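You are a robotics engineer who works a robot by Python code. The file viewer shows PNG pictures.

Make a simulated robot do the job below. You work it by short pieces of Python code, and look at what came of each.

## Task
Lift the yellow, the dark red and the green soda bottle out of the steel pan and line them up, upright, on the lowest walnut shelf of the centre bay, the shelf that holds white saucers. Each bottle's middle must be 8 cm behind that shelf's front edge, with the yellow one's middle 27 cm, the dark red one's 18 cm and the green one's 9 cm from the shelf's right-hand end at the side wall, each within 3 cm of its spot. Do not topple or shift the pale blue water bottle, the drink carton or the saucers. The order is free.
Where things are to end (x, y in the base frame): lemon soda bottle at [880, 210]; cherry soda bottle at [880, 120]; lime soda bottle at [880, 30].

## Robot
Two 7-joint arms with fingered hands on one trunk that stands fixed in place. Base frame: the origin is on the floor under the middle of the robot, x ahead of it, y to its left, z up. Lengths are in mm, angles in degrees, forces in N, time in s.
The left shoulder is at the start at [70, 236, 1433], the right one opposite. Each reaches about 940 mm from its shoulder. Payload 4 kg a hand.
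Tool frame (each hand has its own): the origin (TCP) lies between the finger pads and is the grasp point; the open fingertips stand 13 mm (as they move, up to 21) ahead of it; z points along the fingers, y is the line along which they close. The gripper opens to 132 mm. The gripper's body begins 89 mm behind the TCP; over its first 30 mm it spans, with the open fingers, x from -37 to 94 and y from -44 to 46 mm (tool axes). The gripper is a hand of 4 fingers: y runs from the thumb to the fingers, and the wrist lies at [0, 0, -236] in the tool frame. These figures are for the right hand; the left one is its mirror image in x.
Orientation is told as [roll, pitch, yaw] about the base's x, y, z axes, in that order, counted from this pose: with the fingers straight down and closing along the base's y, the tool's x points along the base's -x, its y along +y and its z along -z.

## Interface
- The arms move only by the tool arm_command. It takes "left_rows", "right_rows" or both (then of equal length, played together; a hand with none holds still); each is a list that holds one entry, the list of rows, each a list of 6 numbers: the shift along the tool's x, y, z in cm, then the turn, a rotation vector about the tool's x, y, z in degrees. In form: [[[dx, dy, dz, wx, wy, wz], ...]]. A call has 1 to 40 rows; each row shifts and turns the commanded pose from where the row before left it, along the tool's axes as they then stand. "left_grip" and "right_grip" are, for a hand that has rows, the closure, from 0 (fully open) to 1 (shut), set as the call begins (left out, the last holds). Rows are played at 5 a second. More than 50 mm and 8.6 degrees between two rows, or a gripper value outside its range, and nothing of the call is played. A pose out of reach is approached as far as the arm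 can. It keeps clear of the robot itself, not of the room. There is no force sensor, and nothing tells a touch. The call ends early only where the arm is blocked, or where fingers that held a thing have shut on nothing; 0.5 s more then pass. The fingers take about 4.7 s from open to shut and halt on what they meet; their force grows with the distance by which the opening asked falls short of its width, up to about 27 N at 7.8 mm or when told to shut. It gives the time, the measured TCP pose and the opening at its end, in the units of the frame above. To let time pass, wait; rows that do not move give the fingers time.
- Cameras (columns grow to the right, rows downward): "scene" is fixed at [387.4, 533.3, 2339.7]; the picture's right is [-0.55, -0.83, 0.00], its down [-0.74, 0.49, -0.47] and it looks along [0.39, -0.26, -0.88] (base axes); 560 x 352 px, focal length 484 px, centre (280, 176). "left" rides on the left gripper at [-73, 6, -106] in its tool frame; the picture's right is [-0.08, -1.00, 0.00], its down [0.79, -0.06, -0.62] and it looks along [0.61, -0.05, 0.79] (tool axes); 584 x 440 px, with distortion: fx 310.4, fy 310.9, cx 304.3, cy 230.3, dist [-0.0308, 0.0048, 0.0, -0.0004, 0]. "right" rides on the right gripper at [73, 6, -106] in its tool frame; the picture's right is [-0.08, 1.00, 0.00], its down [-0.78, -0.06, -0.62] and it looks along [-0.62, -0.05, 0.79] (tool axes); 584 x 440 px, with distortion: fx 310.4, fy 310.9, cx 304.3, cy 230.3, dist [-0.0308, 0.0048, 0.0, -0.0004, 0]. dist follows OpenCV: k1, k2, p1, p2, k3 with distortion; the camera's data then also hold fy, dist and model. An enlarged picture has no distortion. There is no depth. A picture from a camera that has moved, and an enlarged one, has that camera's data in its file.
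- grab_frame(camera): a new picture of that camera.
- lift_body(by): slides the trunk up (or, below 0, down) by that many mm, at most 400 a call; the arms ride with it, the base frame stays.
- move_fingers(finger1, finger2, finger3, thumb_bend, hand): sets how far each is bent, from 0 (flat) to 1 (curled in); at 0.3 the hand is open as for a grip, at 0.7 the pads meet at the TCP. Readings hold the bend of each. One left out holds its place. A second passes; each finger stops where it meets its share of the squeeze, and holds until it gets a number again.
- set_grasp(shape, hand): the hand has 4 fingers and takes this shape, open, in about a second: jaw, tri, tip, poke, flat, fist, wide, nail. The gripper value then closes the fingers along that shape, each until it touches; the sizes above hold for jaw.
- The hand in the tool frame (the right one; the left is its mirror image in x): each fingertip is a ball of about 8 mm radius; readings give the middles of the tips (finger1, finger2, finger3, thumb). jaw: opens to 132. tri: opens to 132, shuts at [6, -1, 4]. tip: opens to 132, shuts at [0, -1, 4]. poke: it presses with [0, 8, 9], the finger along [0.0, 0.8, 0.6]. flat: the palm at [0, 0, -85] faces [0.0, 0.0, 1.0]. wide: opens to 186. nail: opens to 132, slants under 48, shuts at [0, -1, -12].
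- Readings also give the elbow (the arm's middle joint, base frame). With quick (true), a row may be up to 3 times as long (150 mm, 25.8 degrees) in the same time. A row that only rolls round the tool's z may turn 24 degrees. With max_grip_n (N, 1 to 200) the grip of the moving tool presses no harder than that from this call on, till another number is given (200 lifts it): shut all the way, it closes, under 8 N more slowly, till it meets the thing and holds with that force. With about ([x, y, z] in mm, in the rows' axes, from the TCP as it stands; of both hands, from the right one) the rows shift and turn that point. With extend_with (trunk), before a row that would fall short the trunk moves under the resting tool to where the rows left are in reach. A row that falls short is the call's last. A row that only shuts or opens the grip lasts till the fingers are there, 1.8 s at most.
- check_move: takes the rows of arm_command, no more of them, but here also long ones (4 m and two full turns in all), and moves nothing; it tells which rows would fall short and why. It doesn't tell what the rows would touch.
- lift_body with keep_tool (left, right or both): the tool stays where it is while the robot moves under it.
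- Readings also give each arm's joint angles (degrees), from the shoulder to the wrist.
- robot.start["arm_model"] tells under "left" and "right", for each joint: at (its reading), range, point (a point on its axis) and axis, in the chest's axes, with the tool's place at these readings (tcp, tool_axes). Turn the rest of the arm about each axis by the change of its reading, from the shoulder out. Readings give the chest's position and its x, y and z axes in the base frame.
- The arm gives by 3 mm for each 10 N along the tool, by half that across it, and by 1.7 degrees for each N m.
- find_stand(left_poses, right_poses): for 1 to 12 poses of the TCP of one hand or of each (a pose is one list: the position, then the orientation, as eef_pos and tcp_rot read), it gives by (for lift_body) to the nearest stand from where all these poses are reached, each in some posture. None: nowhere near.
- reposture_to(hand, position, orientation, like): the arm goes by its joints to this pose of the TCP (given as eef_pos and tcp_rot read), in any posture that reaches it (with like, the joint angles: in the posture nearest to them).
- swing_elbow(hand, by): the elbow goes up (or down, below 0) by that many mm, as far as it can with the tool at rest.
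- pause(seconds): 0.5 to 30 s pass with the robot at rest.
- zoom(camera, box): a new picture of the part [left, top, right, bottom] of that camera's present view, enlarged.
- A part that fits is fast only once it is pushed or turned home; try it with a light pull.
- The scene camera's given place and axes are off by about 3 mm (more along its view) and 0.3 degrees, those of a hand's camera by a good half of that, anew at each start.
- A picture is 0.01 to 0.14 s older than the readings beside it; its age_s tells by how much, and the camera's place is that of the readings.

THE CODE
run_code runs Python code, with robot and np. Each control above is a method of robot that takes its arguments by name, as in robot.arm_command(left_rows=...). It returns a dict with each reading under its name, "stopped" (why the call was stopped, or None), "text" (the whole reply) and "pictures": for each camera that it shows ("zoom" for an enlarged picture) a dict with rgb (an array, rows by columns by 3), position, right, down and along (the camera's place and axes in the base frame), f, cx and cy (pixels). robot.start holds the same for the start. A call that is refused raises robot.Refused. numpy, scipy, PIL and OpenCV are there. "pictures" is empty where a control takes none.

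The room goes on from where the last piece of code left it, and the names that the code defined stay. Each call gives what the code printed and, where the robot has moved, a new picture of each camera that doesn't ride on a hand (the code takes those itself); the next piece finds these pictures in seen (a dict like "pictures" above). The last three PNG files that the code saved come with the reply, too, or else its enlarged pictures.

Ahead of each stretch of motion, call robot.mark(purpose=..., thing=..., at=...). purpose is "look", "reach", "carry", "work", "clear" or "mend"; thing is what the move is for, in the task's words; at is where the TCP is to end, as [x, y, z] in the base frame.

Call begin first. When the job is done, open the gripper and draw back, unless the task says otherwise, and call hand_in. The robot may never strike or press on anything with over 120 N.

Request:
begin()

```text
The code runs in /workdir/runs/start0.
time: 0.0
left_eef_pos: [462.5, 235.2, 1512.6]
left_tcp_rot: [-0.1, -0.1, 0.0]
left_width: 131.9
left_shape: jaw
left_bend: [0.3, 0.3, 0.3, 0.3]
left_fingertips: [[-22.8, 74.4, 5.5], [0.1, 74.5, 5.9], [23.1, 73.6, 4.9], [0.3, -75.3, 4.0]]
left_joint angles: [167.6, 16.5, -146.5, 90.4, -83.7, 69.3, -142.0]
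left_elbow: [171.5, 316.5, 1756.9]
right_eef_pos: [328.3, -74.1, 1620.0]
right_tcp_rot: [0.0, 0.1, 0.1]
right_width: 132.0
right_shape: jaw
right_bend: [0.3, 0.3, 0.3, 0.3]
right_fingertips: [[22.5, 74.1, 5.4], [-0.3, 74.0, 5.0], [-23.3, 73.1, 4.7], [-0.4, -75.0, 3.8]]
right_joint angles: [166.1, 20.4, -126.9, 88.3, 68.8, 115.1, -150.9]
right_elbow: [167.1, -334.4, 1754.1]
trunk travel left (down, up): [-913.0, 27.0]
chest position: [3.0, 0.2, 1433.0]
chest axes: [[1.0, 0.0, -0.0025], [0.0, 1.0, -0.0002], [0.0025, 0.0002, 1.0]]
at 0 s; pictures: scene
```

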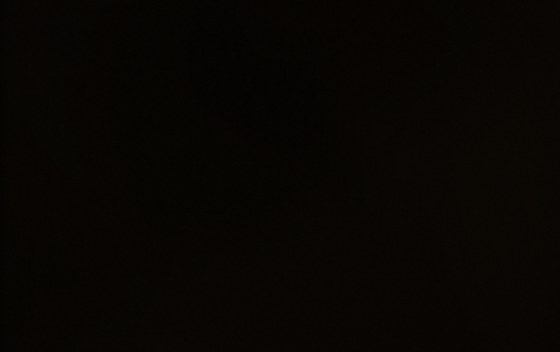

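```python
from PIL import Image
print(robot.start.keys())
print(robot.start['arm_model'])
s=robot.start['pictures']['scene']
print({k:v for k,v in s.items() if k!='rgb'})
print(s['rgb'].min(),s['rgb'].max(),s['rgb'].mean((0,1)))
for c in ['scene','left','right']:
    r=robot.grab_frame(camera=c)
    p=r['pictures'][c]
    print(c,{k:v for k,v in p.items() if k!='rgb'},p['rgb'].mean((0,1)))
    Image.fromarray(p['rgb']).save(c+'.png')
```

```text
dict_keys(['stopped', 'text', 'time', 'left_eef_pos', 'left_tcp_rot', 'left_width', 'left_shape', 'left_bend', 'left_fingertips', 'left_joint angles', 'left_elbow', 'right_eef_pos', 'right_tcp_rot', 'right_width', 'right_shape', 'right_bend', 'right_fingertips', 'right_joint angles', 'right_elbow', 'trunk travel left (down, up)', 'chest position', 'chest axes', 'pictures', 'arm_model'])
{'left': {'at': [167.56, 16.49, -146.51, 90.44, -83.74, 69.28, -142.03], 'range': [[-66.0, 170.0], [-23.0, 147.0], [-147.0, 147.0], [2.0, 144.0], [-84.0, 84.0], [-115.0, 115.0], [-172.0, 172.0]], 'point': [[66.5, 161.9, 0.5], [66.5, 235.2, 0.5], [87.8, 264.7, 98.1], [164.1, 317.1, 325.2], [407.9, 177.0, 345.6], [453.2, 234.9, 318.1], [453.6, 234.8, 263.1]], 'axis': [[0.0, -1.0, -0.0002], [-0.977, -0.0001, 0.2131], [-0.2043, -0.2837, -0.9369], [0.4887, 0.7997, -0.3487], [-0.2109, -0.2796, -0.9367], [-0.7882, 0.6153, -0.0062], [-0.0073, 0.0007, 1.0]], 'slides': [False, False, False, False, False, False, False], 'tcp': [455.0, 234.7, 81.8], 'tool_axes': [[-1.0, 0.0001, -0.0073], [0.0001, 1.0, -0.0007], [0.0073, -0.0007, -1.0]]}, 'right': {'at': [166.13, 20.35, -126.86, 88.26, 68.84, 115.08, -150.89], 'range': [[-66.0, 170.0], [-23.0, 147.0], [-147.0, 147.0], [2.0, 144.0], [-84.0, 84.0], [-115.0, 115.0], [-172.0, 172.0]], 'point': [[66.5, -162.6, 0.4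], [66.5, -235.8, 0.4], [89.7, -272.1, 95.3], [164.1, -333.2, 320.7], [354.1, -137.7, 392.8], [319.4, -75.6, 426.0], [319.6, -75.6, 371.0]], 'axis': [[0.0, -1.0, -0.0002], [0.9714, 0.0001, -0.2373], [0.2225, -0.348, 0.9107], [-0.7278, 0.5623, 0.3927], [0.2027, -0.3707, 0.9064], [-0.8737, -0.4864, -0.0035], [0.0038, 0.0004, -1.0]], 'slides': [False, False, False, False, False, False, False], 'tcp': [320.3, -75.5, 189.7], 'tool_axes': [[-1.0, 0.0, -0.0038], [0.0, 1.0, 0.0004], [0.0038, 0.0004, -1.0]]}}
{'position': array([ 387.4,  533.3, 2339.7]), 'right': array([-0.552 , -0.8339,  0.    ]), 'down': array([-0.7358,  0.4871, -0.4704]), 'along': array([ 0.3923, -0.2597, -0.8824]), 'f': 483.6, 'cx': 280.0, 'cy': 176.0, 'age_s': 0.106}
0 13 [7.85066457 5.58466924 2.4864651 ]
scene {'position': array([ 387.4,  533.3, 2339.7]), 'right': array([-0.552 , -0.8339,  0.    ]), 'down': array([-0.7358,  0.4871, -0.4704]), 'along': array([ 0.3923, -0.2597, -0.8824]), 'f': 483.6, 'cx': 280.0, 'cy': 176.0, 'age_s': 0.106} [7.85416498 5.57938819 2.48188413]
left {'position': array([ 533.8,  240.4, 1618.4]), 'right': array([ 0.0772, -0.997 ,  0.0019]), 'down': array([-0.7854, -0.0597,  0.6161]), 'along': array([-0.6141, -0.049 , -0.7877]), 'f': 310.4, 'cx': 304.3, 'cy': 230.3, 'fy': 310.9, 'dist': array([-0.0308,  0.0048,  0.    , -0.0004,  0.    ]), 'model': 'radial', 'age_s': 0.021} [77.10497354 70.18670221 60.64687889]
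right {'position': array([ 255. ,  -68.7, 1728.7]), 'right': array([7.74e-02, 9.97e-01, 2.00e-04]), 'down': array([ 0.7854, -0.0611,  0.6159]), 'along': array([ 0.614 , -0.0474, -0.7878]), 'f': 310.4, 'cx': 304.3, 'cy': 230.3, 'fy': 310.9, 'dist': array([-0.0308,  0.0048,  0.    , -0.0004,  0.    ]), 'model': 'radial', 'age_s': 0.014} [76.74013854 73.71010663 65.16727506]
at 0 s; pictures: scene.png, left.png, right.png
```

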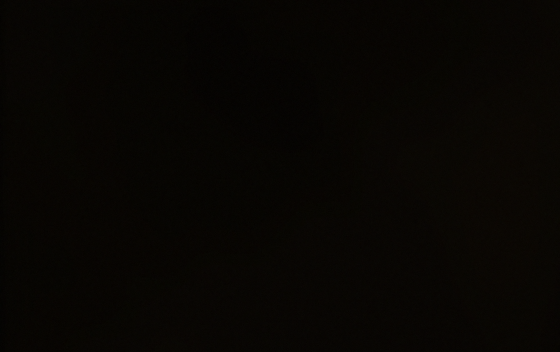

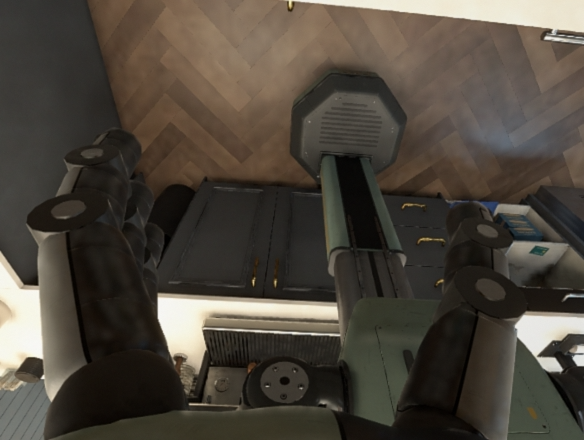

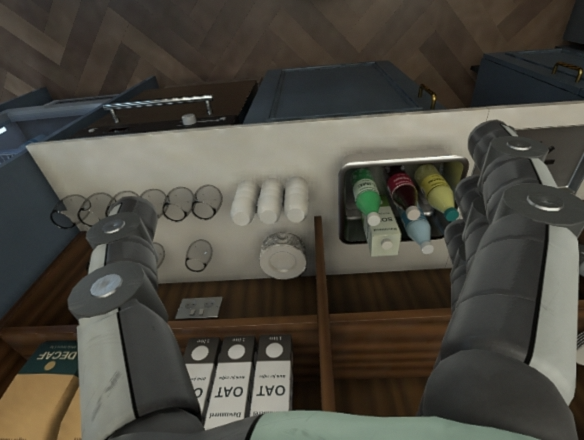

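```python
import cv2
acc=[]
for i in range(10):
    acc.append(robot.grab_frame(camera='scene')['pictures']['scene']['rgb'].astype(float))
a=np.mean(acc,0)
a=(a-a.min())/(a.max()-a.min())*255
Image.fromarray(a.astype(np.uint8)).resize((1120,704)).save('scene_enh.png')
P0=robot.grab_frame(camera='right')['pictures']['right']
Image.fromarray(P0['rgb'][::-1,::-1]).resize((1168,880),Image.LANCZOS).save('r0.png')
Z0=robot.zoom(camera='right',box=[325,140,485,270])['pictures']['zoom']
print({k:v for k,v in Z0.items() if k!='rgb'},Z0['rgb'].shape)
Image.fromarray(Z0['rgb']).save('z0.png')
```

```text
{'position': array([ 255. ,  -68.7, 1728.7]), 'right': array([7.74e-02, 9.97e-01, 2.00e-04]), 'down': array([ 0.7854, -0.0611,  0.6159]), 'along': array([ 0.614 , -0.0474, -0.7878]), 'f': 1045.6, 'cx': -51.4, 'cy': 307.6, 'age_s': 0.014} (443, 584, 3)
at 0 s; pictures: scene_enh.png, r0.png, z0.png
```

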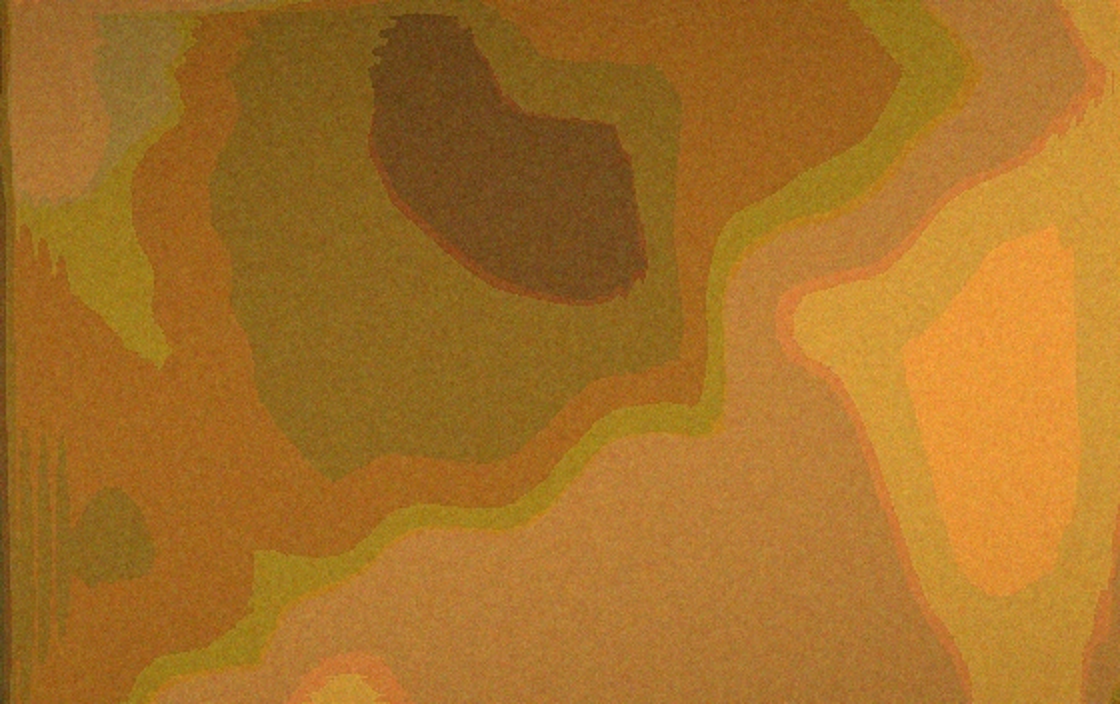

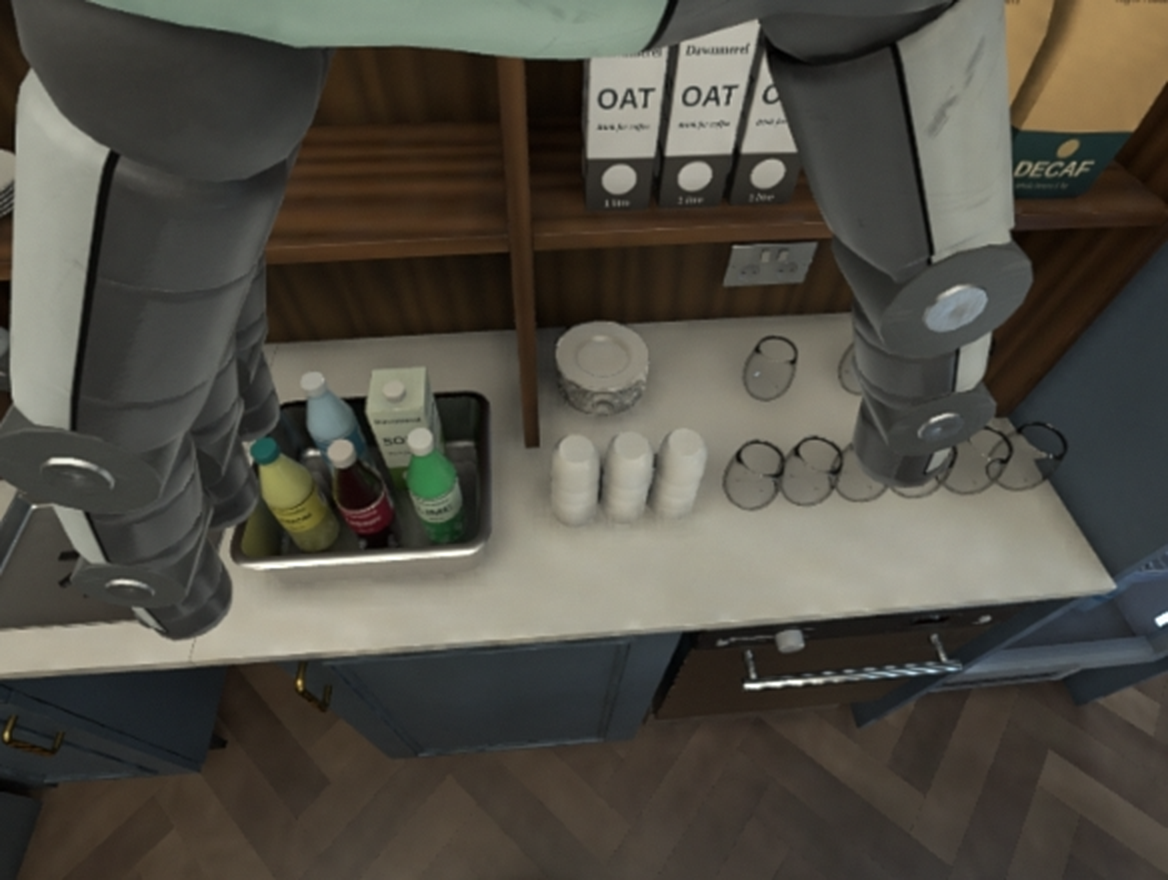

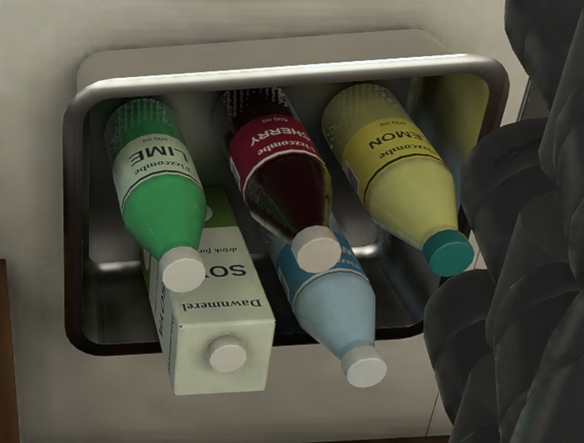

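```python
from scipy.spatial.transform import Rotation as Rot
def ray(p,u,v):
    if 'dist' in p and p.get('dist') is not None:
        K=np.array([[p['f'],0,p['cx']],[0,p.get('fy',p['f']),p['cy']],[0,0,1]])
        x,y=cv2.undistortPoints(np.array([[[u,v]]],float),K,np.array(p['dist'],float))[0,0]
    else:
        x=(u-p['cx'])/p['f'];y=(v-p['cy'])/p['f']
    d=x*np.array(p['right'])+y*np.array(p['down'])+np.array(p['along'])
    return np.array(p['position'],float),d/np.linalg.norm(d)
def hit(p,u,v,ax,val):
    o,d=ray(p,u,v);return o+d*(val-o[ax])/d[ax]
def proj(p,X):
    X=np.atleast_2d(X)-p['position']
    x=X@p['right']/(X@p['along']);y=X@p['down']/(X@p['along'])
    if 'dist' in p and p.get('dist') is not None:
        k1,k2,p1,p2,k3=p['dist'];r2=x*x+y*y;f=1+k1*r2+k2*r2*r2
        x,y=x*f+2*p1*x*y+p2*(r2+2*x*x),y*f+p1*(r2+2*y*y)+2*p2*x*y
    return np.c_[x*p['f']+p['cx'],y*p.get('fy',p['f'])+p['cy']]
def tri(obs):
    A=np.zeros((3,3));b=np.zeros(3);R=[]
    for p,u,v in obs:
        o,d=ray(p,u,v);M=np.eye(3)-np.outer(d,d);A+=M;b+=M@o;R.append((o,M))
    X=np.linalg.solve(A,b)
    return X,[float(np.linalg.norm(M@(X-o))) for o,M in R]
np.set_printoptions(precision=1,suppress=True)
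def zm(cam,box,name):
    z=robot.zoom(camera=cam,box=box)['pictures']['zoom'];Image.fromarray(z['rgb']).save(name+'.png');return z
Z1=zm('right',[290,200,450,350],'z1')
Z2=zm('right',[290,300,470,435],'z2')
Z3=zm('right',[480,280,584,400],'z3')
print(hit(P0,331.5,322.5,0,800))
```

```text
[ 800.   -54.6 1343.1]
at 0 s; pictures: z1.png, z2.png, z3.png
```

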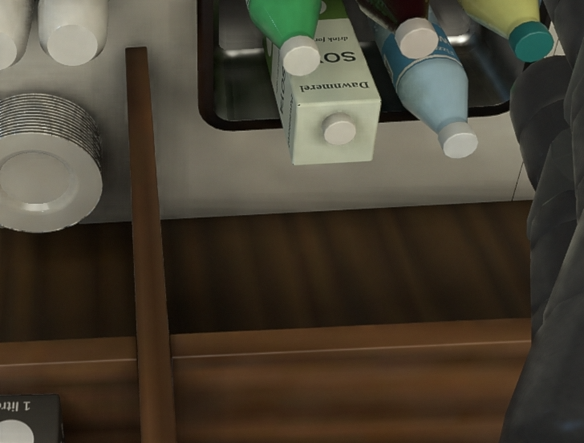

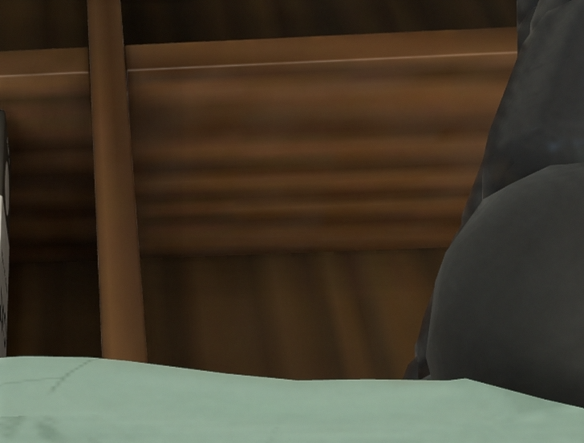

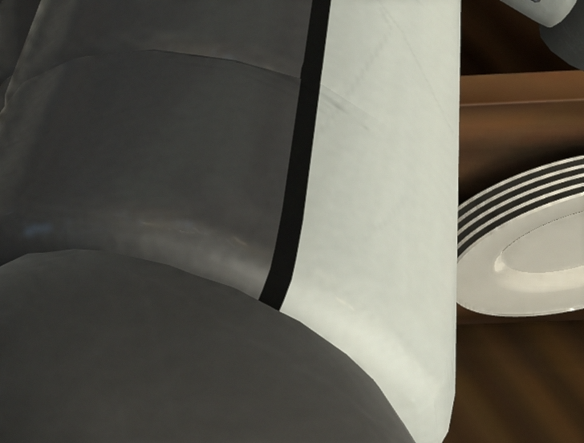

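```python
print('shelf edge top',hit(Z2,130,70,0,800),hit(Z2,515,53,0,800))
print('shelf edge bot',hit(Z2,128,44,0,800),hit(Z2,515,27,0,800))
for x in (790,795,800): print('divider foot',hit(Z1,126,47,0,x),hit(Z1,146,47,0,x))
print('shelf back',hit(Z2,145,256,2,1343),hit(Z2,440,248,2,1343))
for zc in (880,900,920):
    print(zc,'counter back',hit(Z1,165,219,2,zc),hit(Z1,520,201,2,zc),'front',hit(P0,300,120,2,zc),hit(P0,450,109,2,zc))
print('saucer',hit(Z3,458,240,2,1355),hit(Z3,500,104,0,800))
for z in (1100,1110,1120,1130,1140):
    print(z,[hit(Z0,u,v,2,z) for u,v in [(183,273),(316,252),(449,256),(366,370),(227,356)]])
Z4=zm('right',[345,160,405,230],'z4')
Z5=zm('right',[380,158,440,228],'z5')
Z6=zm('right',[405,158,465,228],'z6')
```

```text
shelf edge top [ 800.   -56.1 1341.2] [ 800.   188.3 1342. ]
shelf edge bot [ 800.   -56.1 1320.8] [ 800.   195.6 1322.2]
divider foot [790.  -80.6 976. ] [790.  -60.3 978.2]
divider foot [795.  -80.7 968.9] [795.  -60.3 971.2]
divider foot [800.  -80.8 961.9] [800.  -60.2 964.1]
shelf back [1043.6  -50.4 1343. ] [1048.8  182.2 1343. ]
880 counter back [1143.1  -46.4  880. ] [1145.5  419.2  880. ] front [ 535.8 -101.9  880. ] [535.6 302.  880. ]
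900 counter back [1122.2  -46.9  900. ] [1124.5  407.7  900. ] front [ 529.2 -101.2  900. ] [529.  293.3 900. ]
920 counter back [1101.3  -47.5  920. ] [1103.6  396.2  920. ] front [ 522.6 -100.4  920. ] [522.4 284.6 920. ]
saucer [ 917.2  490.1 1355. ] [ 800.   467.7 1342. ]
1100 [array([ 725.9,   69.9, 1100. ]), array([ 714.3,  165.9, 1100. ]), array([ 725.5,  263.9, 1100. ]), array([ 834.1,  221.8, 1100. ]), array([ 810.6,  109.5, 1100. ])]
1110 [array([ 718.5,   67.7, 1110. ]), array([ 707. ,  162.2, 1110. ]), array([ 718. ,  258.6, 1110. ]), array([ 824.9,  217.1, 1110. ]), array([ 801.8,  106.7, 1110. ])]
1120 [array([ 711. ,   65.5, 1120. ]), array([ 699.7,  158.4, 1120. ]), array([ 710.6,  253.3, 1120. ]), array([ 815.7,  212.5, 1120. ]), array([ 792.9,  103.9, 1120. ])]
1130 [array([ 703.5,   63.3, 1130. ]), array([ 692.4,  154.7, 1130. ]), array([ 703.1,  248. , 1130. ]), array([ 806.5,  207.9, 1130. ]), array([ 784.1,  101. , 1130. ])]
1140 [array([ 696. ,   61.1, 1140. ]), array([ 685.1,  151. , 1140. ]), array([ 695.6,  242.7, 1140. ]), array([ 797.3,  203.3, 1140. ]), array([ 775.3,   98.2, 1140. ])]
at 0 s; pictures: z4.png, z5.png, z6.png
```

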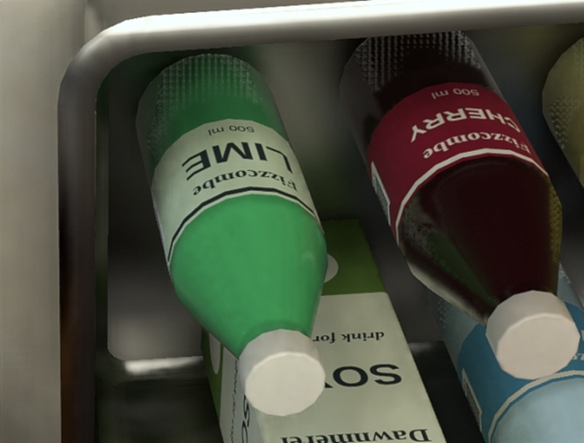

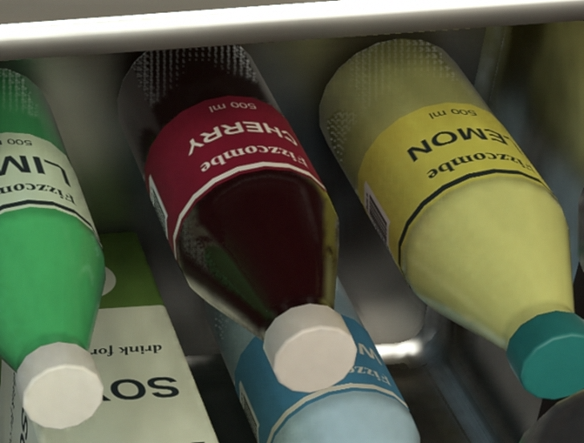

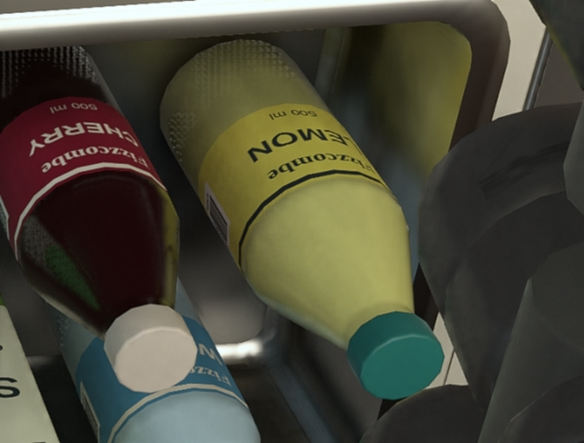

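```python
from scipy.optimize import least_squares
R0=np.diag([-1.,1,-1])
def rpy2R(r): return Rot.from_euler('xyz',r,degrees=True).as_matrix()@R0
def R2rpy(R): return Rot.from_matrix(R@R0.T).as_euler('xyz',degrees=True)
AM=robot.start['arm_model']['left']
chest=np.array(robot.start['chest position'])
def fk(q,chest=chest):
    R=np.eye(3);t=np.zeros(3);pts=[]
    for i in range(7):
        p=np.array(AM['point'][i]);a=np.array(AM['axis'][i]);a=a/np.linalg.norm(a)
        pts.append(R@p+t+chest)
        Ri=Rot.from_rotvec(a*np.radians(q[i]-AM['at'][i])).as_matrix()
        t=R@(p-Ri@p)+t;R=R@Ri
    return R@np.array(AM['tcp'])+t+chest,R@np.array(AM['tool_axes']).T,np.array(pts)
lo,hi=np.array(AM['range']).T
def ik(p,R,q0,w=0.05,chest=chest):
    def f(q):
        pp,RR,_=fk(q,chest)
        return np.r_[pp-p,5*np.degrees(Rot.from_matrix(RR@R.T).as_rotvec()),w*(q-q0)]
    s=least_squares(f,np.clip(q0,lo+1,hi-1),bounds=(lo,hi));return s.x,np.linalg.norm(s.fun[:6])
RH=rpy2R([0,-90,0]);print(RH)
for p in ([520,225,1530],[560,221,1160],[666,221,1160],[666,52,1160],[560,52,1160],[666,221,1540],[880,210,1530],[880,30,1530]):
    q,e=ik(np.array(p,float),RH,np.array([20,25,0,100,0,0,0.]))
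    print(p,q,round(e,1),fk(q)[2][3])
print(robot.find_stand(left_poses=[[560,221,1160,0,-90,0],[666,221,1160,0,-90,0],[666,52,1160,0,-90,0],[880,210,1530,0,-90,0],[880,30,1530,0,-90,0]])['text'])
def rows_from(p0,Rs,poses):
    rows=[];p=np.array(p0,float);R=Rs
    for pn,Rn in poses:
        rows.append([float(v) for v in np.r_[R.T@(pn-p)/10,np.degrees(Rot.from_matrix(R.T@Rn).as_rotvec())]]);p,R=np.array(pn,float),Rn
    return rows
p0=np.array(robot.start['left_eef_pos']);Rs=rpy2R(robot.start['left_tcp_rot'])
print(robot.check_move(left_rows=[rows_from(p0,Rs,[(np.array([520,225,1530.]),RH),(np.array([560,221,1160.]),RH),(np.array([666,221,1160.]),RH)])])['text'])
PL0=robot.grab_frame(camera='left')['pictures']['left']
print(hit(PL0,90,5,2,0),hit(PL0,122,128,2,0),hit(PL0,200,182,2,0))
```

```text
[[-0.  0.  1.]
 [ 0.  1.  0.]
 [-1.  0. -0.]]
[520, 225, 1530] [  88.2   53.8  -76.3  144.    84.  -102.    87.9] 36.0 [ 299.4  497.7 1434.2]
[560, 221, 1160] [-22.1  -5.3   0.7 126.5  -2.7 -14.6  86. ] 0.1 [ -31.   203.6 1101. ]
[666, 221, 1160] [ -3.3 -13.1   8.7 110.7  -9.8 -17.4  80.3] 0.1 [  82.   161.1 1093. ]
[666, 52, 1160] [ -4.5 -23.  -13.2 102.9  11.6  -8.7  64.4] 0.0 [  76.1   93.1 1115.1]
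[560, 52, 1160] [-23.2 -20.5 -21.8 118.1  12.5  -5.9  61.6] 0.0 [ -29.7  102.7 1126.6]
[666, 221, 1540] [ 46.   -4.2 -11.  124.5  51.7 -76.5  44.2] 0.2 [ 340.4  203.8 1216.2]
[880, 210, 1530] [ 63.4 -22.5  22.   79.2  12.3 -45.3  51.2] 0.1 [ 373.8  113.5 1314.3]
[880, 30, 1530] [ 63.7 -23.   -7.4  66.4  30.4 -36.9  67.2] 0.1 [ 368.7   95.9 1320.9]
by: 0.0
left hand would fall short: row 1, 2, 3 (row 1: joint 4, 5 at its end (1 is at the shoulder); short by 11.0 mm and 19.0 degrees; another posture of the arm reaches the last pose; with extend_with the robot looks for a place from which the rows are in reach)
left fingertips at the last pose, as now bent (base frame): [[670.0, 295.0, 1184.0], [670.0, 295.0, 1161.0], [670.0, 295.0, 1138.0], [669.0, 145.0, 1161.0]]
[ 424.7 1151.2    0. ] [-114.5 1158.3    0. ] [-413.4  783.1    0. ]
at 0 s; pictures: scene
```

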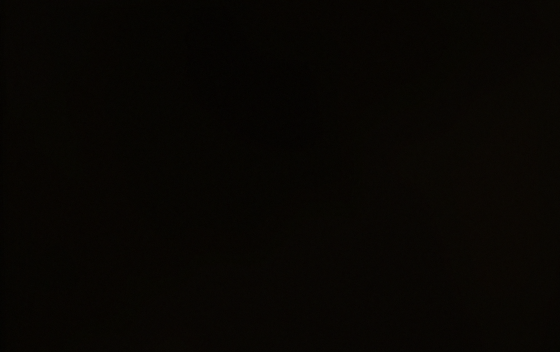

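```python
def ik2(p,R,q2,q0=None):
    q0=np.array([20,q2,-20,110,0,-20,60.]) if q0 is None else q0
    def f(q):
        pp,RR,_=fk(q)
        return np.r_[pp-p,5*np.degrees(Rot.from_matrix(RR@R.T).as_rotvec()),0.5*(q[1]-q2)]
    s=least_squares(f,np.clip(q0,lo+1,hi-1),bounds=(lo,hi));return s.x,np.linalg.norm(s.fun[:6])
qs=np.array(robot.start['left_joint angles'])
for p in ([590,225,1480],[580,225,1400],[560,221,1300],[560,221,1160],[666,221,1160],[666,52,1160],[666,221,1540],[880,210,1530],[880,30,1530]):
  for q2 in (15,35):
    q,e=ik2(np.array(p,float),RH,q2)
    print(p,q,round(e,1),fk(q)[2][3])
for p in ([590,225,1480],[570,221,1330]):
  q,e=ik2(np.array(p,float),RH,30)
  print(p)
  for s in np.linspace(0,1,11):
    pp,RR,pts=fk(qs+(q-qs)*s);print(round(s,1),pp,RR[:,2]*10,pts[3],pts[5])
```

```text
[590, 225, 1480] [ 27.4  15.  -10.3 142.2  11.9 -78.5  96.3] 0.0 [ 252.7  319.9 1149. ]
[590, 225, 1480] [ 45.8  35.  -42.3 141.1  76.8 -80.3  65.6] 0.0 [ 298.8  417.4 1243.8]
[580, 225, 1400] [ 11.2  15.1 -14.4 144.   25.3 -62.9  84.8] 1.1 [ 165.9  318.5 1108.8]
[580, 225, 1400] [ 18.5  35.1 -28.9 144.   42.2 -63.8  92.3] 0.3 [ 189.3  422.5 1164.7]
[560, 221, 1300] [ -8.7  15.  -14.2 142.2  21.9 -41.5  87.8] 0.0 [  49.5  317.9 1095.2]
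[560, 221, 1300] [  0.   35.  -31.1 142.   44.3 -42.6  91.6] 0.0 [  97.2  421.4 1139.8]
[560, 221, 1160] [-19.7  15.  -14.5 126.3  19.3 -15.4  93.9] 0.0 [ -15.1  317.8 1105.3]
[560, 221, 1160] [-10.   35.  -34.8 125.4  42.8 -18.8 102. ] 0.0 [  44.6  420.  1138.6]
[666, 221, 1160] [ -1.5  15.  -16.3 110.5  17.6 -18.3  98.9] 0.0 [  91.8  316.8 1095.1]
[666, 221, 1160] [ 10.   35.  -41.1 109.3  38.6 -23.7 113.4] 0.0 [ 144.9  417.8 1145.9]
[666, 52, 1160] [ 22.3  15.  -61.3  98.7  58.5 -26.4  98.2] 0.0 [ 214.4  298.7 1122.6]
[666, 52, 1160] [ 45.7  21.5 -93.7  95.4  77.7 -43.2 112.5] 0.9 [ 308.   333.7 1198.8]
[666, 221, 1540] [ 48.4  15.   -0.4 124.4 -53.6 -76.4 153.2] 0.0 [ 341.7  325.1 1234.7]
[666, 221, 1540] [ 52.6  26.2  -8.3 123.8 -60.  -72.7 172. ] 2.8 [ 338.   384.9 1268.5]
[880, 210, 1530] [ 62.5  15.  -21.8  79.5  -3.8 -48.6 118.9] 0.0 [ 383.6  314.1 1303.9]
[880, 210, 1530] [ 84.   35.  -62.9  79.1 -13.6 -44.1 167.3] 0.0 [ 370.   411.8 1416.9]
[880, 30, 1530] [ 91.1  14.6 -74.3  68.8  -8.8 -54.8 172. ] 0.0 [ 413.   293.5 1449.4]
[880, 30, 1530] [ 91.   14.8 -74.3  69.1  -8.8 -54.7 172. ] 1.1 [ 412.8  295.  1449.1]
[590, 225, 1480]
0.0 [ 458.1  234.7 1515.3] [  0.1  -0.  -10. ] [ 166.9  317.4 1758.3] [ 456.   235.2 1751.6]
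0.1 [ 513.9  169.4 1425.9] [  0.5   0.3 -10. ] [ 233.1  320.7 1729.5] [ 500.8  162.9 1661.7]
0.2 [ 535.1   57.1 1350.9] [ 1.2 -1.5 -9.8] [ 290.7  324.9 1687.9] [ 505.9   93.4 1582.6]
0.3 [ 511.6  -76.9 1321.9] [ 1.3 -4.8 -8.7] [ 337.5  330.1 1635.6] [ 481.9   35.8 1527.5]
0.4 [ 463.8 -191.1 1361.1] [ 0.8 -8.  -5.9] [ 371.8  336.3 1575.3] [ 444.8   -1.9 1501.4]
0.5 [ 429.5 -246.4 1458.3] [ 0.9 -9.8 -1.8] [ 392.2  343.7 1509.8] [ 409.3  -14.6 1499.9]
0.6 [ 436.9 -223.7 1570.7] [ 2.2 -9.4  2.5] [ 398.1  352.  1442.1] [ 385.2   -0.9 1511.6]
0.7 [ 485.3 -132.1 1645.6] [ 4.7 -7.1  5.2] [ 389.4  361.4 1375.1] [ 374.2   36.7 1523.1]
0.8 [ 547.3   -2.4 1649.6] [ 7.5 -4.   5.3] [ 366.7  371.7 1312. ] [ 371.1   92.4 1523.8]
0.9 [ 588.9  126.6 1584.2] [ 9.4 -1.3  3.2] [ 330.9  382.8 1255.7] [ 367.2  158.  1508.8]
1.0 [ 590.  225. 1480.] [10.  0.  0.] [ 283.9  394.4 1209. ] [ 353.7  224.9 1479.9]
[570, 221, 1330]
0.0 [ 458.1  234.7 1515.3] [  0.1  -0.  -10. ] [ 166.9  317.4 1758.3] [ 456.   235.2 1751.6]
0.1 [ 496.4  166.3 1400.3] [ -0.6   0.2 -10. ] [ 251.   320.5 1719. ] [ 511.1  162.1 1636.1]
0.2 [ 490.5   64.6 1298.3] [-1.1 -1.2 -9.9] [ 320.2  324.5 1659. ] [ 516.4   93.5 1531.4]
0.3 [ 443.3  -54.2 1242.3] [-1.9 -3.9 -9. ] [ 370.   329.7 1583.3] [ 487.9   37.5 1455.5]
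0.4 [ 384.  -161.8 1254.6] [-2.7 -6.9 -6.7] [ 397.2  336.1 1498. ] [ 446.7    1.1 1413.9]
0.5 [ 352.7 -228.4 1326.8] [-2.5 -9.2 -3.1] [ 400.1  343.7 1409.2] [ 411.   -11.3 1399.7]
0.6 [ 375.1 -233.4 1419.6] [-0.6 -9.9  0.9] [ 379.1  352.5 1323.7] [ 389.7    1.5 1398.4]
0.7 [ 444.6 -172.7 1483.4] [ 2.7 -8.9  3.7] [ 336.   362.5 1247.7] [ 381.3   37.3 1395.4]
0.8 [ 526.1  -59.5 1485.7] [ 6.3 -6.4  4.4] [ 274.   373.3 1186.9] [ 376.2   90.8 1381.9]
0.9 [ 576.9   81.1 1425.6] [ 9.1 -3.1  2.9] [ 198.2  385.  1145.9] [ 362.9  154.7 1357.6]
1.0 [ 570.  221. 1330.] [10.  0.  0.] [ 114.6  397.2 1127.8] [ 333.7  220.9 1329.9]
at 0 s; pictures: none, as the robot has not moved
```

```python
from scipy.spatial.transform import Slerp
def line(p0,Ra,p1,Rb,n):
    sl=Slerp([0,1],Rot.from_matrix([Ra,Rb]));p0=np.array(p0,float);p1=np.array(p1,float)
    return [(p0+(p1-p0)*s,sl(s).as_matrix()) for s in np.linspace(0,1,n+1)[1:]]
for p1 in ([620,225,1540],[640,225,1560],[600,225,1480],[580,225,1330],[560,221,1200]):
    poses=line(p0,Rs,p1,RH,14)+line(p1,RH,[560,221,1160],RH,8)+line([560,221,1160],RH,[666,221,1160],RH,2)+line([666,221,1160],RH,[666,221,1545],RH,6)+line([666,221,1545],RH,[880,210,1535],RH,4)
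    r=robot.check_move(left_rows=[rows_from(p0,Rs,poses)])
    print(p1,r['text'],[k for k in r.keys()])
```

```text
[620, 225, 1540] left hand would fall short: row 17, 18, 19, 20, 21, 22, 23, 24, 25, 26, 27 (row 17: joint 3, 7 at its end (1 is at the shoulder); short by 14.0 mm and 1.0 degrees; another posture of the arm reaches the last pose; with extend_with the robot looks for a place from which the rows are in reach)
left fingertips at the last pose, as now bent (base frame): [[883.0, 284.0, 1559.0], [883.0, 284.0, 1536.0], [883.0, 284.0, 1513.0], [882.0, 134.0, 1536.0]] ['stopped', 'text', 'left hand would fall short', 'left fingertips at the last pose, as now bent (base frame)', 'pictures']
[640, 225, 1560] left hand would fall short: row 18, 19, 20, 21, 22, 23, 24, 25, 26, 27 (row 18: joint 3, 7 at its end (1 is at the shoulder); short by 52.0 mm and 1.0 degrees; another posture of the arm reaches the last pose; with extend_with the robot looks for a place from which the rows are in reach)
left fingertips at the last pose, as now bent (base frame): [[883.0, 284.0, 1559.0], [883.0, 284.0, 1536.0], [883.0, 284.0, 1513.0], [882.0, 134.0, 1536.0]] ['stopped', 'text', 'left hand would fall short', 'left fingertips at the last pose, as now bent (base frame)', 'pictures']
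[600, 225, 1480] left hand would fall short: row 16, 17, 18, 19, 20, 21, 22, 23, 24, 25, 26, 27, 28, 29, 30, 31, 32, 33, 34 (row 16: joint 3, 4, 7 at its end (1 is at the shoulder); short by 18.0 mm and 0.0 degrees; another posture of the arm reaches the last pose; with extend_with the robot looks for a place from which the rows are in reach)
left fingertips at the last pose, as now bent (base frame): [[883.0, 284.0, 1559.0], [883.0, 284.0, 1536.0], [883.0, 284.0, 1513.0], [882.0, 134.0, 1536.0]] ['stopped', 'text', 'left hand would fall short', 'left fingertips at the last pose, as now bent (base frame)', 'pictures']
[580, 225, 1330] left hand would fall short: row 10, 11, 12, 13, 14, 15, 16, 17, 18, 19, 20, 21, 22, 23, 24, 25, 26, 27 (row 10: joint 4, 5 at its end (1 is at the shoulder); short by 7.0 mm and 3.0 degrees; another posture of the arm reaches the last pose; with extend_with the robot looks for a place from which the rows are in reach)
left fingertips at the last pose, as now bent (base frame): [[883.0, 284.0, 1559.0], [883.0, 284.0, 1536.0], [883.0, 284.0, 1513.0], [882.0, 134.0, 1536.0]] ['stopped', 'text', 'left hand would fall short', 'left fingertips at the last pose, as now bent (base frame)', 'pictures']
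[560, 221, 1200] left hand would fall short: row 8, 9, 10, 11, 12, 13, 14, 15, 16, 17, 18, 19, 20, 21, 22, 23, 24, 25, 26, 27 (row 8: joint 4 at its end (1 is at the shoulder); short by 10.0 mm and 3.0 degrees; another posture of the arm reaches the last pose; with extend_with the robot looks for a place from which the rows are in reach)
left fingertips at the last pose, as now bent (base frame): [[883.0, 283.0, 1559.0], [883.0, 283.0, 1536.0], [884.0, 283.0, 1513.0], [882.0, 133.0, 1536.0]] ['stopped', 'text', 'left hand would fall short', 'left fingertips at the last pose, as now bent (base frame)', 'pictures']
at 0 s; pictures: scene
```

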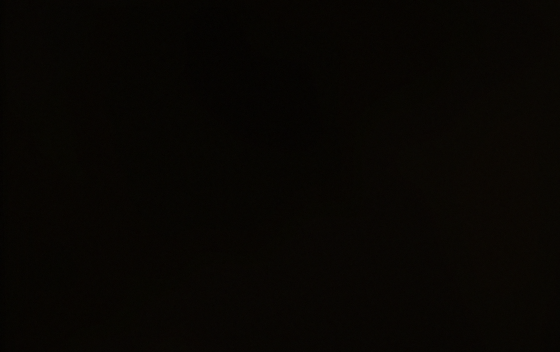

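```python
q,e=ik2(np.array([580,221,1380.]),RH,28);print(q,e)
robot.mark(purpose='reach',thing='yellow soda bottle',at=[580,221,1380])
try:
    r=robot.reposture_to(hand='left',position=[580,221,1380],orientation=[0,-90,0],like=[float(v) for v in q])
    print(r['text']);last=r
    P1=robot.grab_frame(camera='left')['pictures']['left']
    Image.fromarray(P1['rgb']).resize((1168,880),Image.LANCZOS).save('l1.png')
except robot.Refused as ex: print('refused',ex)
```

```text
[ 12.3  28.  -24.9 143.5  38.7 -59.2  87.8] 2.9377779463418855e-13
time: 4.1
left_eef_pos: [581.9, 222.9, 1378.8]
left_tcp_rot: [112.7, -90.0, -112.8]
left_width: 132.0
left_shape: jaw
left_bend: [0.3, 0.3, 0.3, 0.3]
left_fingertips: [[-22.8, 74.4, 5.5], [0.1, 74.5, 5.9], [23.1, 73.6, 4.9], [0.3, -75.3, 4.0]]
left_joint angles: [125.1, 46.4, -126.0, 143.5, -72.8, -83.2, -83.4]
left_elbow: [294.2, 467.7, 1565.6]
right_eef_pos: [328.5, -73.7, 1620.6]
right_tcp_rot: [0.0, 0.1, 0.1]
right_width: 132.0
right_shape: jaw
right_bend: [0.3, 0.3, 0.3, 0.3]
right_fingertips: [[22.5, 74.1, 5.4], [-0.3, 74.0, 5.0], [-23.3, 73.1, 4.7], [-0.4, -75.0, 3.8]]
right_joint angles: [166.1, 20.3, -126.8, 88.2, 68.7, 115.1, -150.9]
right_elbow: [164.5, -334.6, 1754.9]
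trunk travel left (down, up): [-913.0, 27.0]
chest position: [3.3, 0.7, 1433.0]
chest axes: [[1.0, 0.0, -0.0027], [0.0, 1.0, -0.0005], [0.0027, 0.0005, 1.0]]
at 4 s; pictures: scene, l1.png
```

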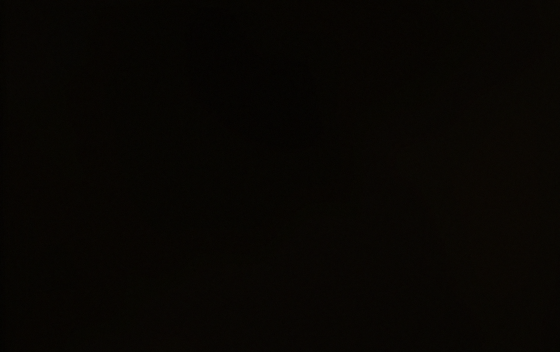

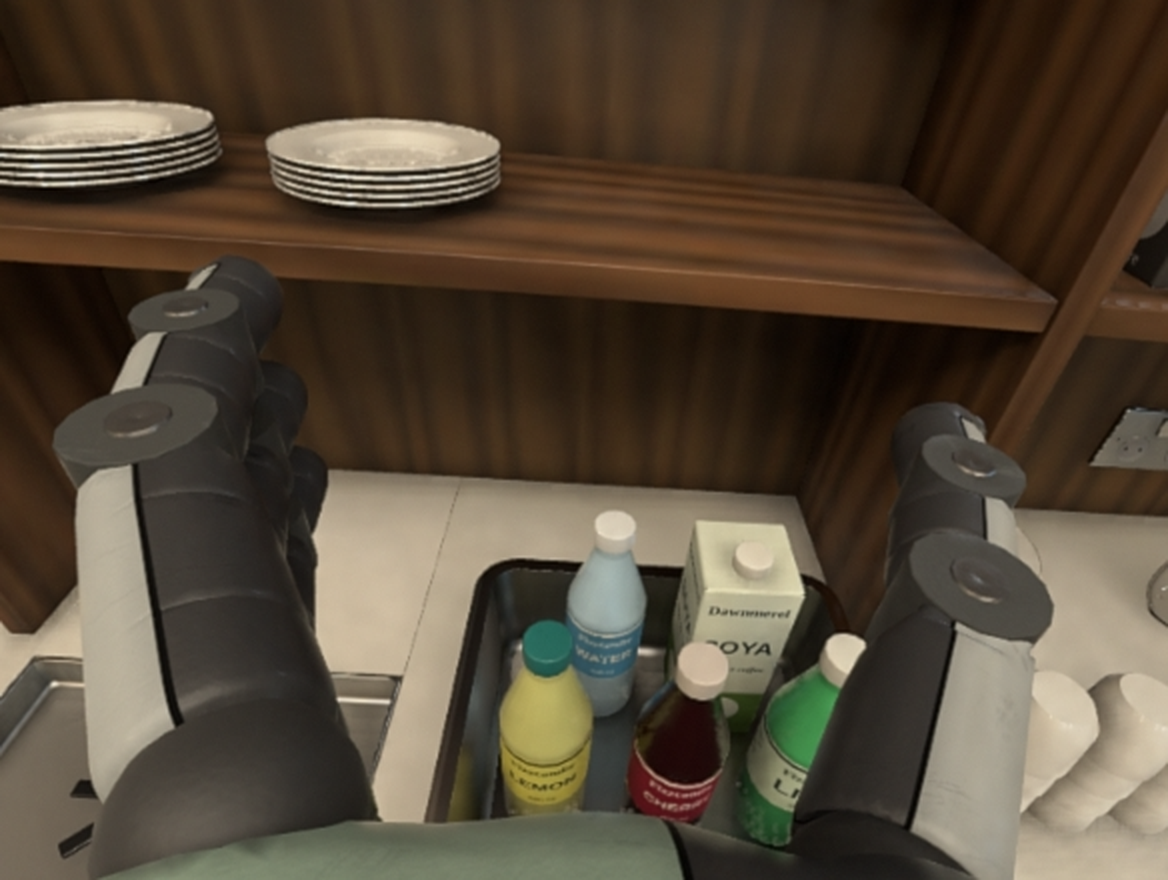

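```python
A1=zm('left',[240,245,350,415],'a1')
A2=zm('left',[305,300,445,425],'a2')
A3=zm('left',[430,80,584,190],'a3')
def cur(r=None):
    r=r or last
    return np.array(r['left_eef_pos'],float),rpy2R(r['left_tcp_rot'])
p0,Rs=cur();print(Rs*100)
poses=line(p0,Rs,[570,221,1165],RH,8)+line([570,221,1165],RH,[666,221,1160],RH,2)+line([666,221,1160],RH,[666,221,1545],RH,8)+line([666,221,1545],RH,[880,210,1535],RH,4)
print(robot.check_move(left_rows=[rows_from(p0,Rs,poses)])['text'])
```

```text
[[   0.     0.2  100. ]
 [   0.   100.    -0.2]
 [-100.     0.     0. ]]
left hand would fall short: row 10, 11, 12, 13, 14, 15, 16, 17, 18, 19, 20, 21, 22 (row 10: joint 3, 5 at its end (1 is at the shoulder); short by 6.0 mm and 0.0 degrees; another posture of the arm reaches the last pose; with extend_with the robot looks for a place from which the rows are in reach)
left fingertips at the last pose, as now bent (base frame): [[883.0, 283.0, 1559.0], [883.0, 283.0, 1536.0], [883.0, 283.0, 1513.0], [882.0, 133.0, 1536.0]]
at 4 s; pictures: scene, a1.png, a2.png, a3.png
```

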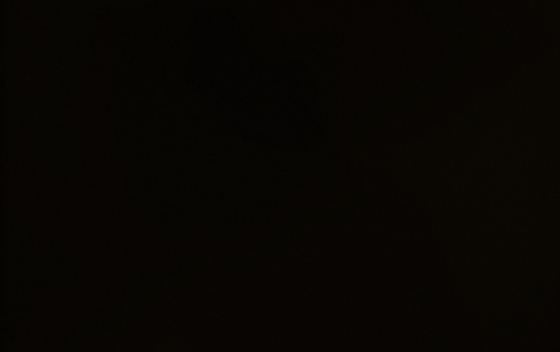

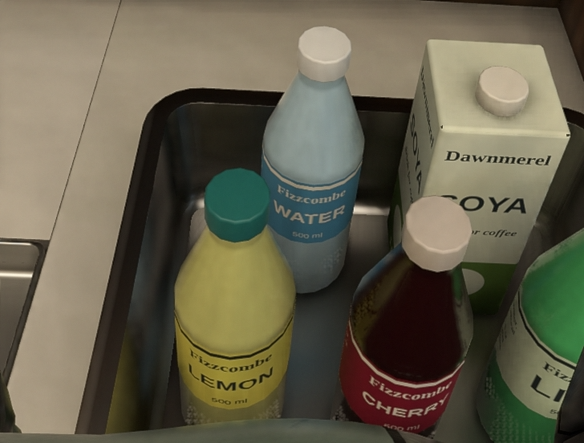

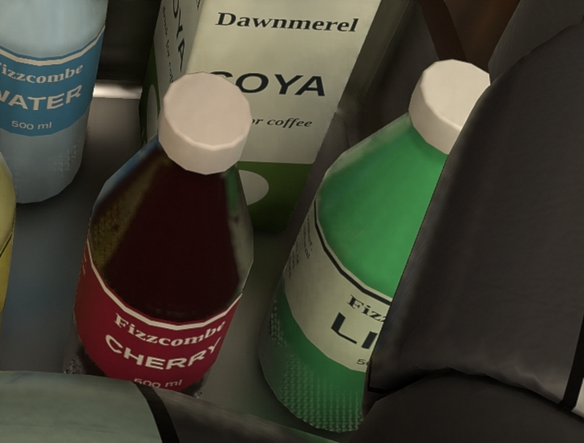

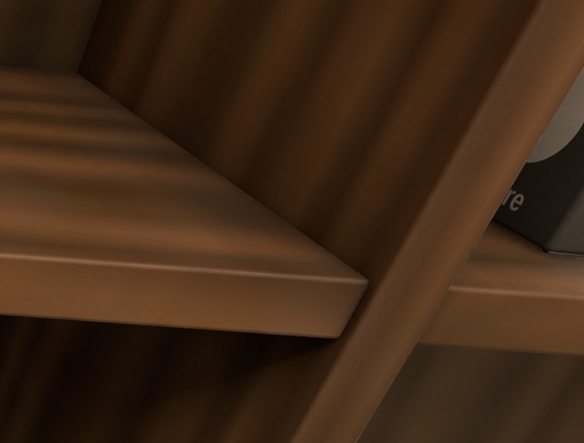

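```python
print('yellow',tri([(Z6,399,365),(A1,237,194)]))
print('red',tri([(Z5,315,358),(A1,438,222)]))
print('green',tri([(Z4,285,382),(A2,456,92)]))
print('blue',tri([(Z0,367,372),(A1,325,43)]))
print('carton cap',tri([(Z0,228,358),(A1,504,84)]))
print('carton corner',tri([(Z0,275,320),(A1,440,127)]))
print('shelf corner top',tri([(Z2,127,70),(A3,368,282)]))
print('shelf corner bot',tri([(Z2,126,44),(A3,337,337)]))
print('shelf back',tri([(Z2,141,256),(A3,78,73)]))
print('counter back',tri([(Z1,160,219),(P1,398,248)]))
print('edge',hit(A3,5,254,0,800),hit(A3,368,282,0,800),hit(P1,10,113,0,800))
print('saucer',hit(P1,250,76,2,1372),hit(P1,133,72,2,1372))
print('pan corner',tri([(Z1,215,125),(P1,409,291)]))
# self motion
def selfmotion(p,R,q,step=1.5,n=400,down=True):
    out=[q.copy()];prev=None
    def F(q):
        pp,RR,_=fk(q);return np.r_[pp-p,5*np.degrees(Rot.from_matrix(RR@R.T).as_rotvec())]
    def J(q):
        f=F(q);return np.array([(F(q+1e-3*e)-f)/1e-3 for e in np.eye(7)]).T
    for i in range(n):
        v=np.linalg.svd(J(q))[2][-1]
        if prev is None:
            if (fk(q+v)[2][3][2]<fk(q)[2][3][2])!=down: v=-v
        elif v@prev<0: v=-v
        prev=v;q=q+step*v
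        for k in range(2): q=q-np.linalg.pinv(J(q))@F(q)
        out.append(q.copy())
    return out
qn=np.array(last['left_joint angles']);pp,RR,_=fk(qn)
for q in selfmotion(pp,RR,qn,n=300)[::15]: print(q,fk(q)[2][3])
```

```text
yellow (array([ 691.6,  239.7, 1147.3]), [0.3686709923392962, 0.368670992339052])
red (array([ 681.4,  150.5, 1147.7]), [0.3872629227626315, 0.3872629227627825])
green (array([ 694.5,   61.1, 1143.2]), [0.16028859429270573, 0.1602885942925683])
blue (array([ 789.3,  199.5, 1149.8]), [0.7760833947756824, 0.7760833947755191])
carton cap (array([ 779.1,   99.8, 1136.3]), [1.1306401851228178, 1.130640185122811])
carton corner (array([ 757.5,  135.6, 1122.3]), [0.44456433129000705, 0.4445643312904106])
shelf corner top (array([ 828.1,  -58. , 1319.1]), [1.7560025626839568, 1.7560025626837596])
shelf corner bot (array([ 826.7,  -57.2, 1299.2]), [1.3160986639952017, 1.3160986639951873])
shelf back (array([1078.1,  -54.2, 1323. ]), [2.9933946513774368, 2.993394651377518])
counter back (array([1074.3,  -54.5,  943.4]), [1.4536997400003457, 1.4536997400001268])
edge [ 800.    77.8 1328.3] [ 800.   -36.6 1327.9] [ 800.   527.  1328.5]
saucer [ 838.3  279.8 1372. ] [ 818.9  396.  1372. ]
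pan corner (array([ 850.1,    3.7, 1032.7]), [1.6691012608963585, 1.6691012608962885])
[ 125.1   46.4 -126.   143.5  -72.8  -83.2  -83.4] [ 290.8  469.4 1567.3]
[ 113.4   50.  -111.7  143.3  -84.9  -83.9  -81.5] [ 299.2  482.8 1521. ]
[100.7  51.7 -96.7 143.  -95.6 -84.7 -80.4] [ 305.6  488.7 1475.1]
[  87.6   51.4  -81.3  142.8 -105.5  -85.5  -80.1] [ 310.3  487.7 1429. ]
[  74.7   49.1  -65.8  142.5 -115.1  -86.4  -80.6] [ 313.3  479.2 1381. ]
[  62.6   44.3  -50.6  142.3 -125.2  -87.4  -81.9] [ 314.7  460.7 1329.7]
[  52.1   36.6  -36.2  142.  -136.2  -88.5  -84.4] [ 314.3  427.7 1276.2]
[  44.2   26.   -22.9  141.8 -147.8  -89.6  -88.2] [ 312.2  376.6 1226.6]
[  39.4   13.1  -11.   141.6 -159.9  -90.5  -93.2] [ 309.4  308.3 1191.1]
[  37.7   -0.9    0.3  141.5 -172.1  -91.   -99. ] [ 307.2  230.  1178.3]
[  39.1  -14.9   11.6  141.4 -184.   -91.1 -105. ] [ 306.5  152.  1191.6]
[  43.8  -27.7   24.   141.5 -195.6  -90.7 -110.6] [ 307.5   85.  1227.7]
[  51.8  -38.1   37.8  141.7 -206.3  -90.1 -115.4] [ 309.3   36.1 1277.3]
[  62.6  -45.3   53.   141.8 -216.   -89.2 -119.1] [ 311.1    6.1 1330. ]
[  75.   -49.4   68.8  142.  -224.7  -88.4 -121.9] [ 312.2   -9.4 1380.6]
[  88.1  -51.    84.8  142.2 -233.1  -87.5 -123.8] [ 312.4  -14.8 1428.8]
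[ 101.3  -50.3  100.7  142.4 -241.8  -86.7 -125.2] [ 311.5  -12.  1476.6]
[ 114.1  -47.3  116.   142.7 -251.7  -85.7 -125.9] [ 308.9   -0.8 1526. ]
[ 125.6  -42.   130.4  143.  -263.4  -84.7 -125.7] [ 303.8   20.7 1577.1]
[ 135.3  -34.6  143.1  143.3 -277.3  -83.8 -124.3] [ 295.6   53.5 1627. ]
[ 142.6  -25.8  153.9  143.6 -293.   -82.9 -121.4] [ 284.7   96.4 1670.1]
at 4 s; pictures: none, as the robot has not moved
```

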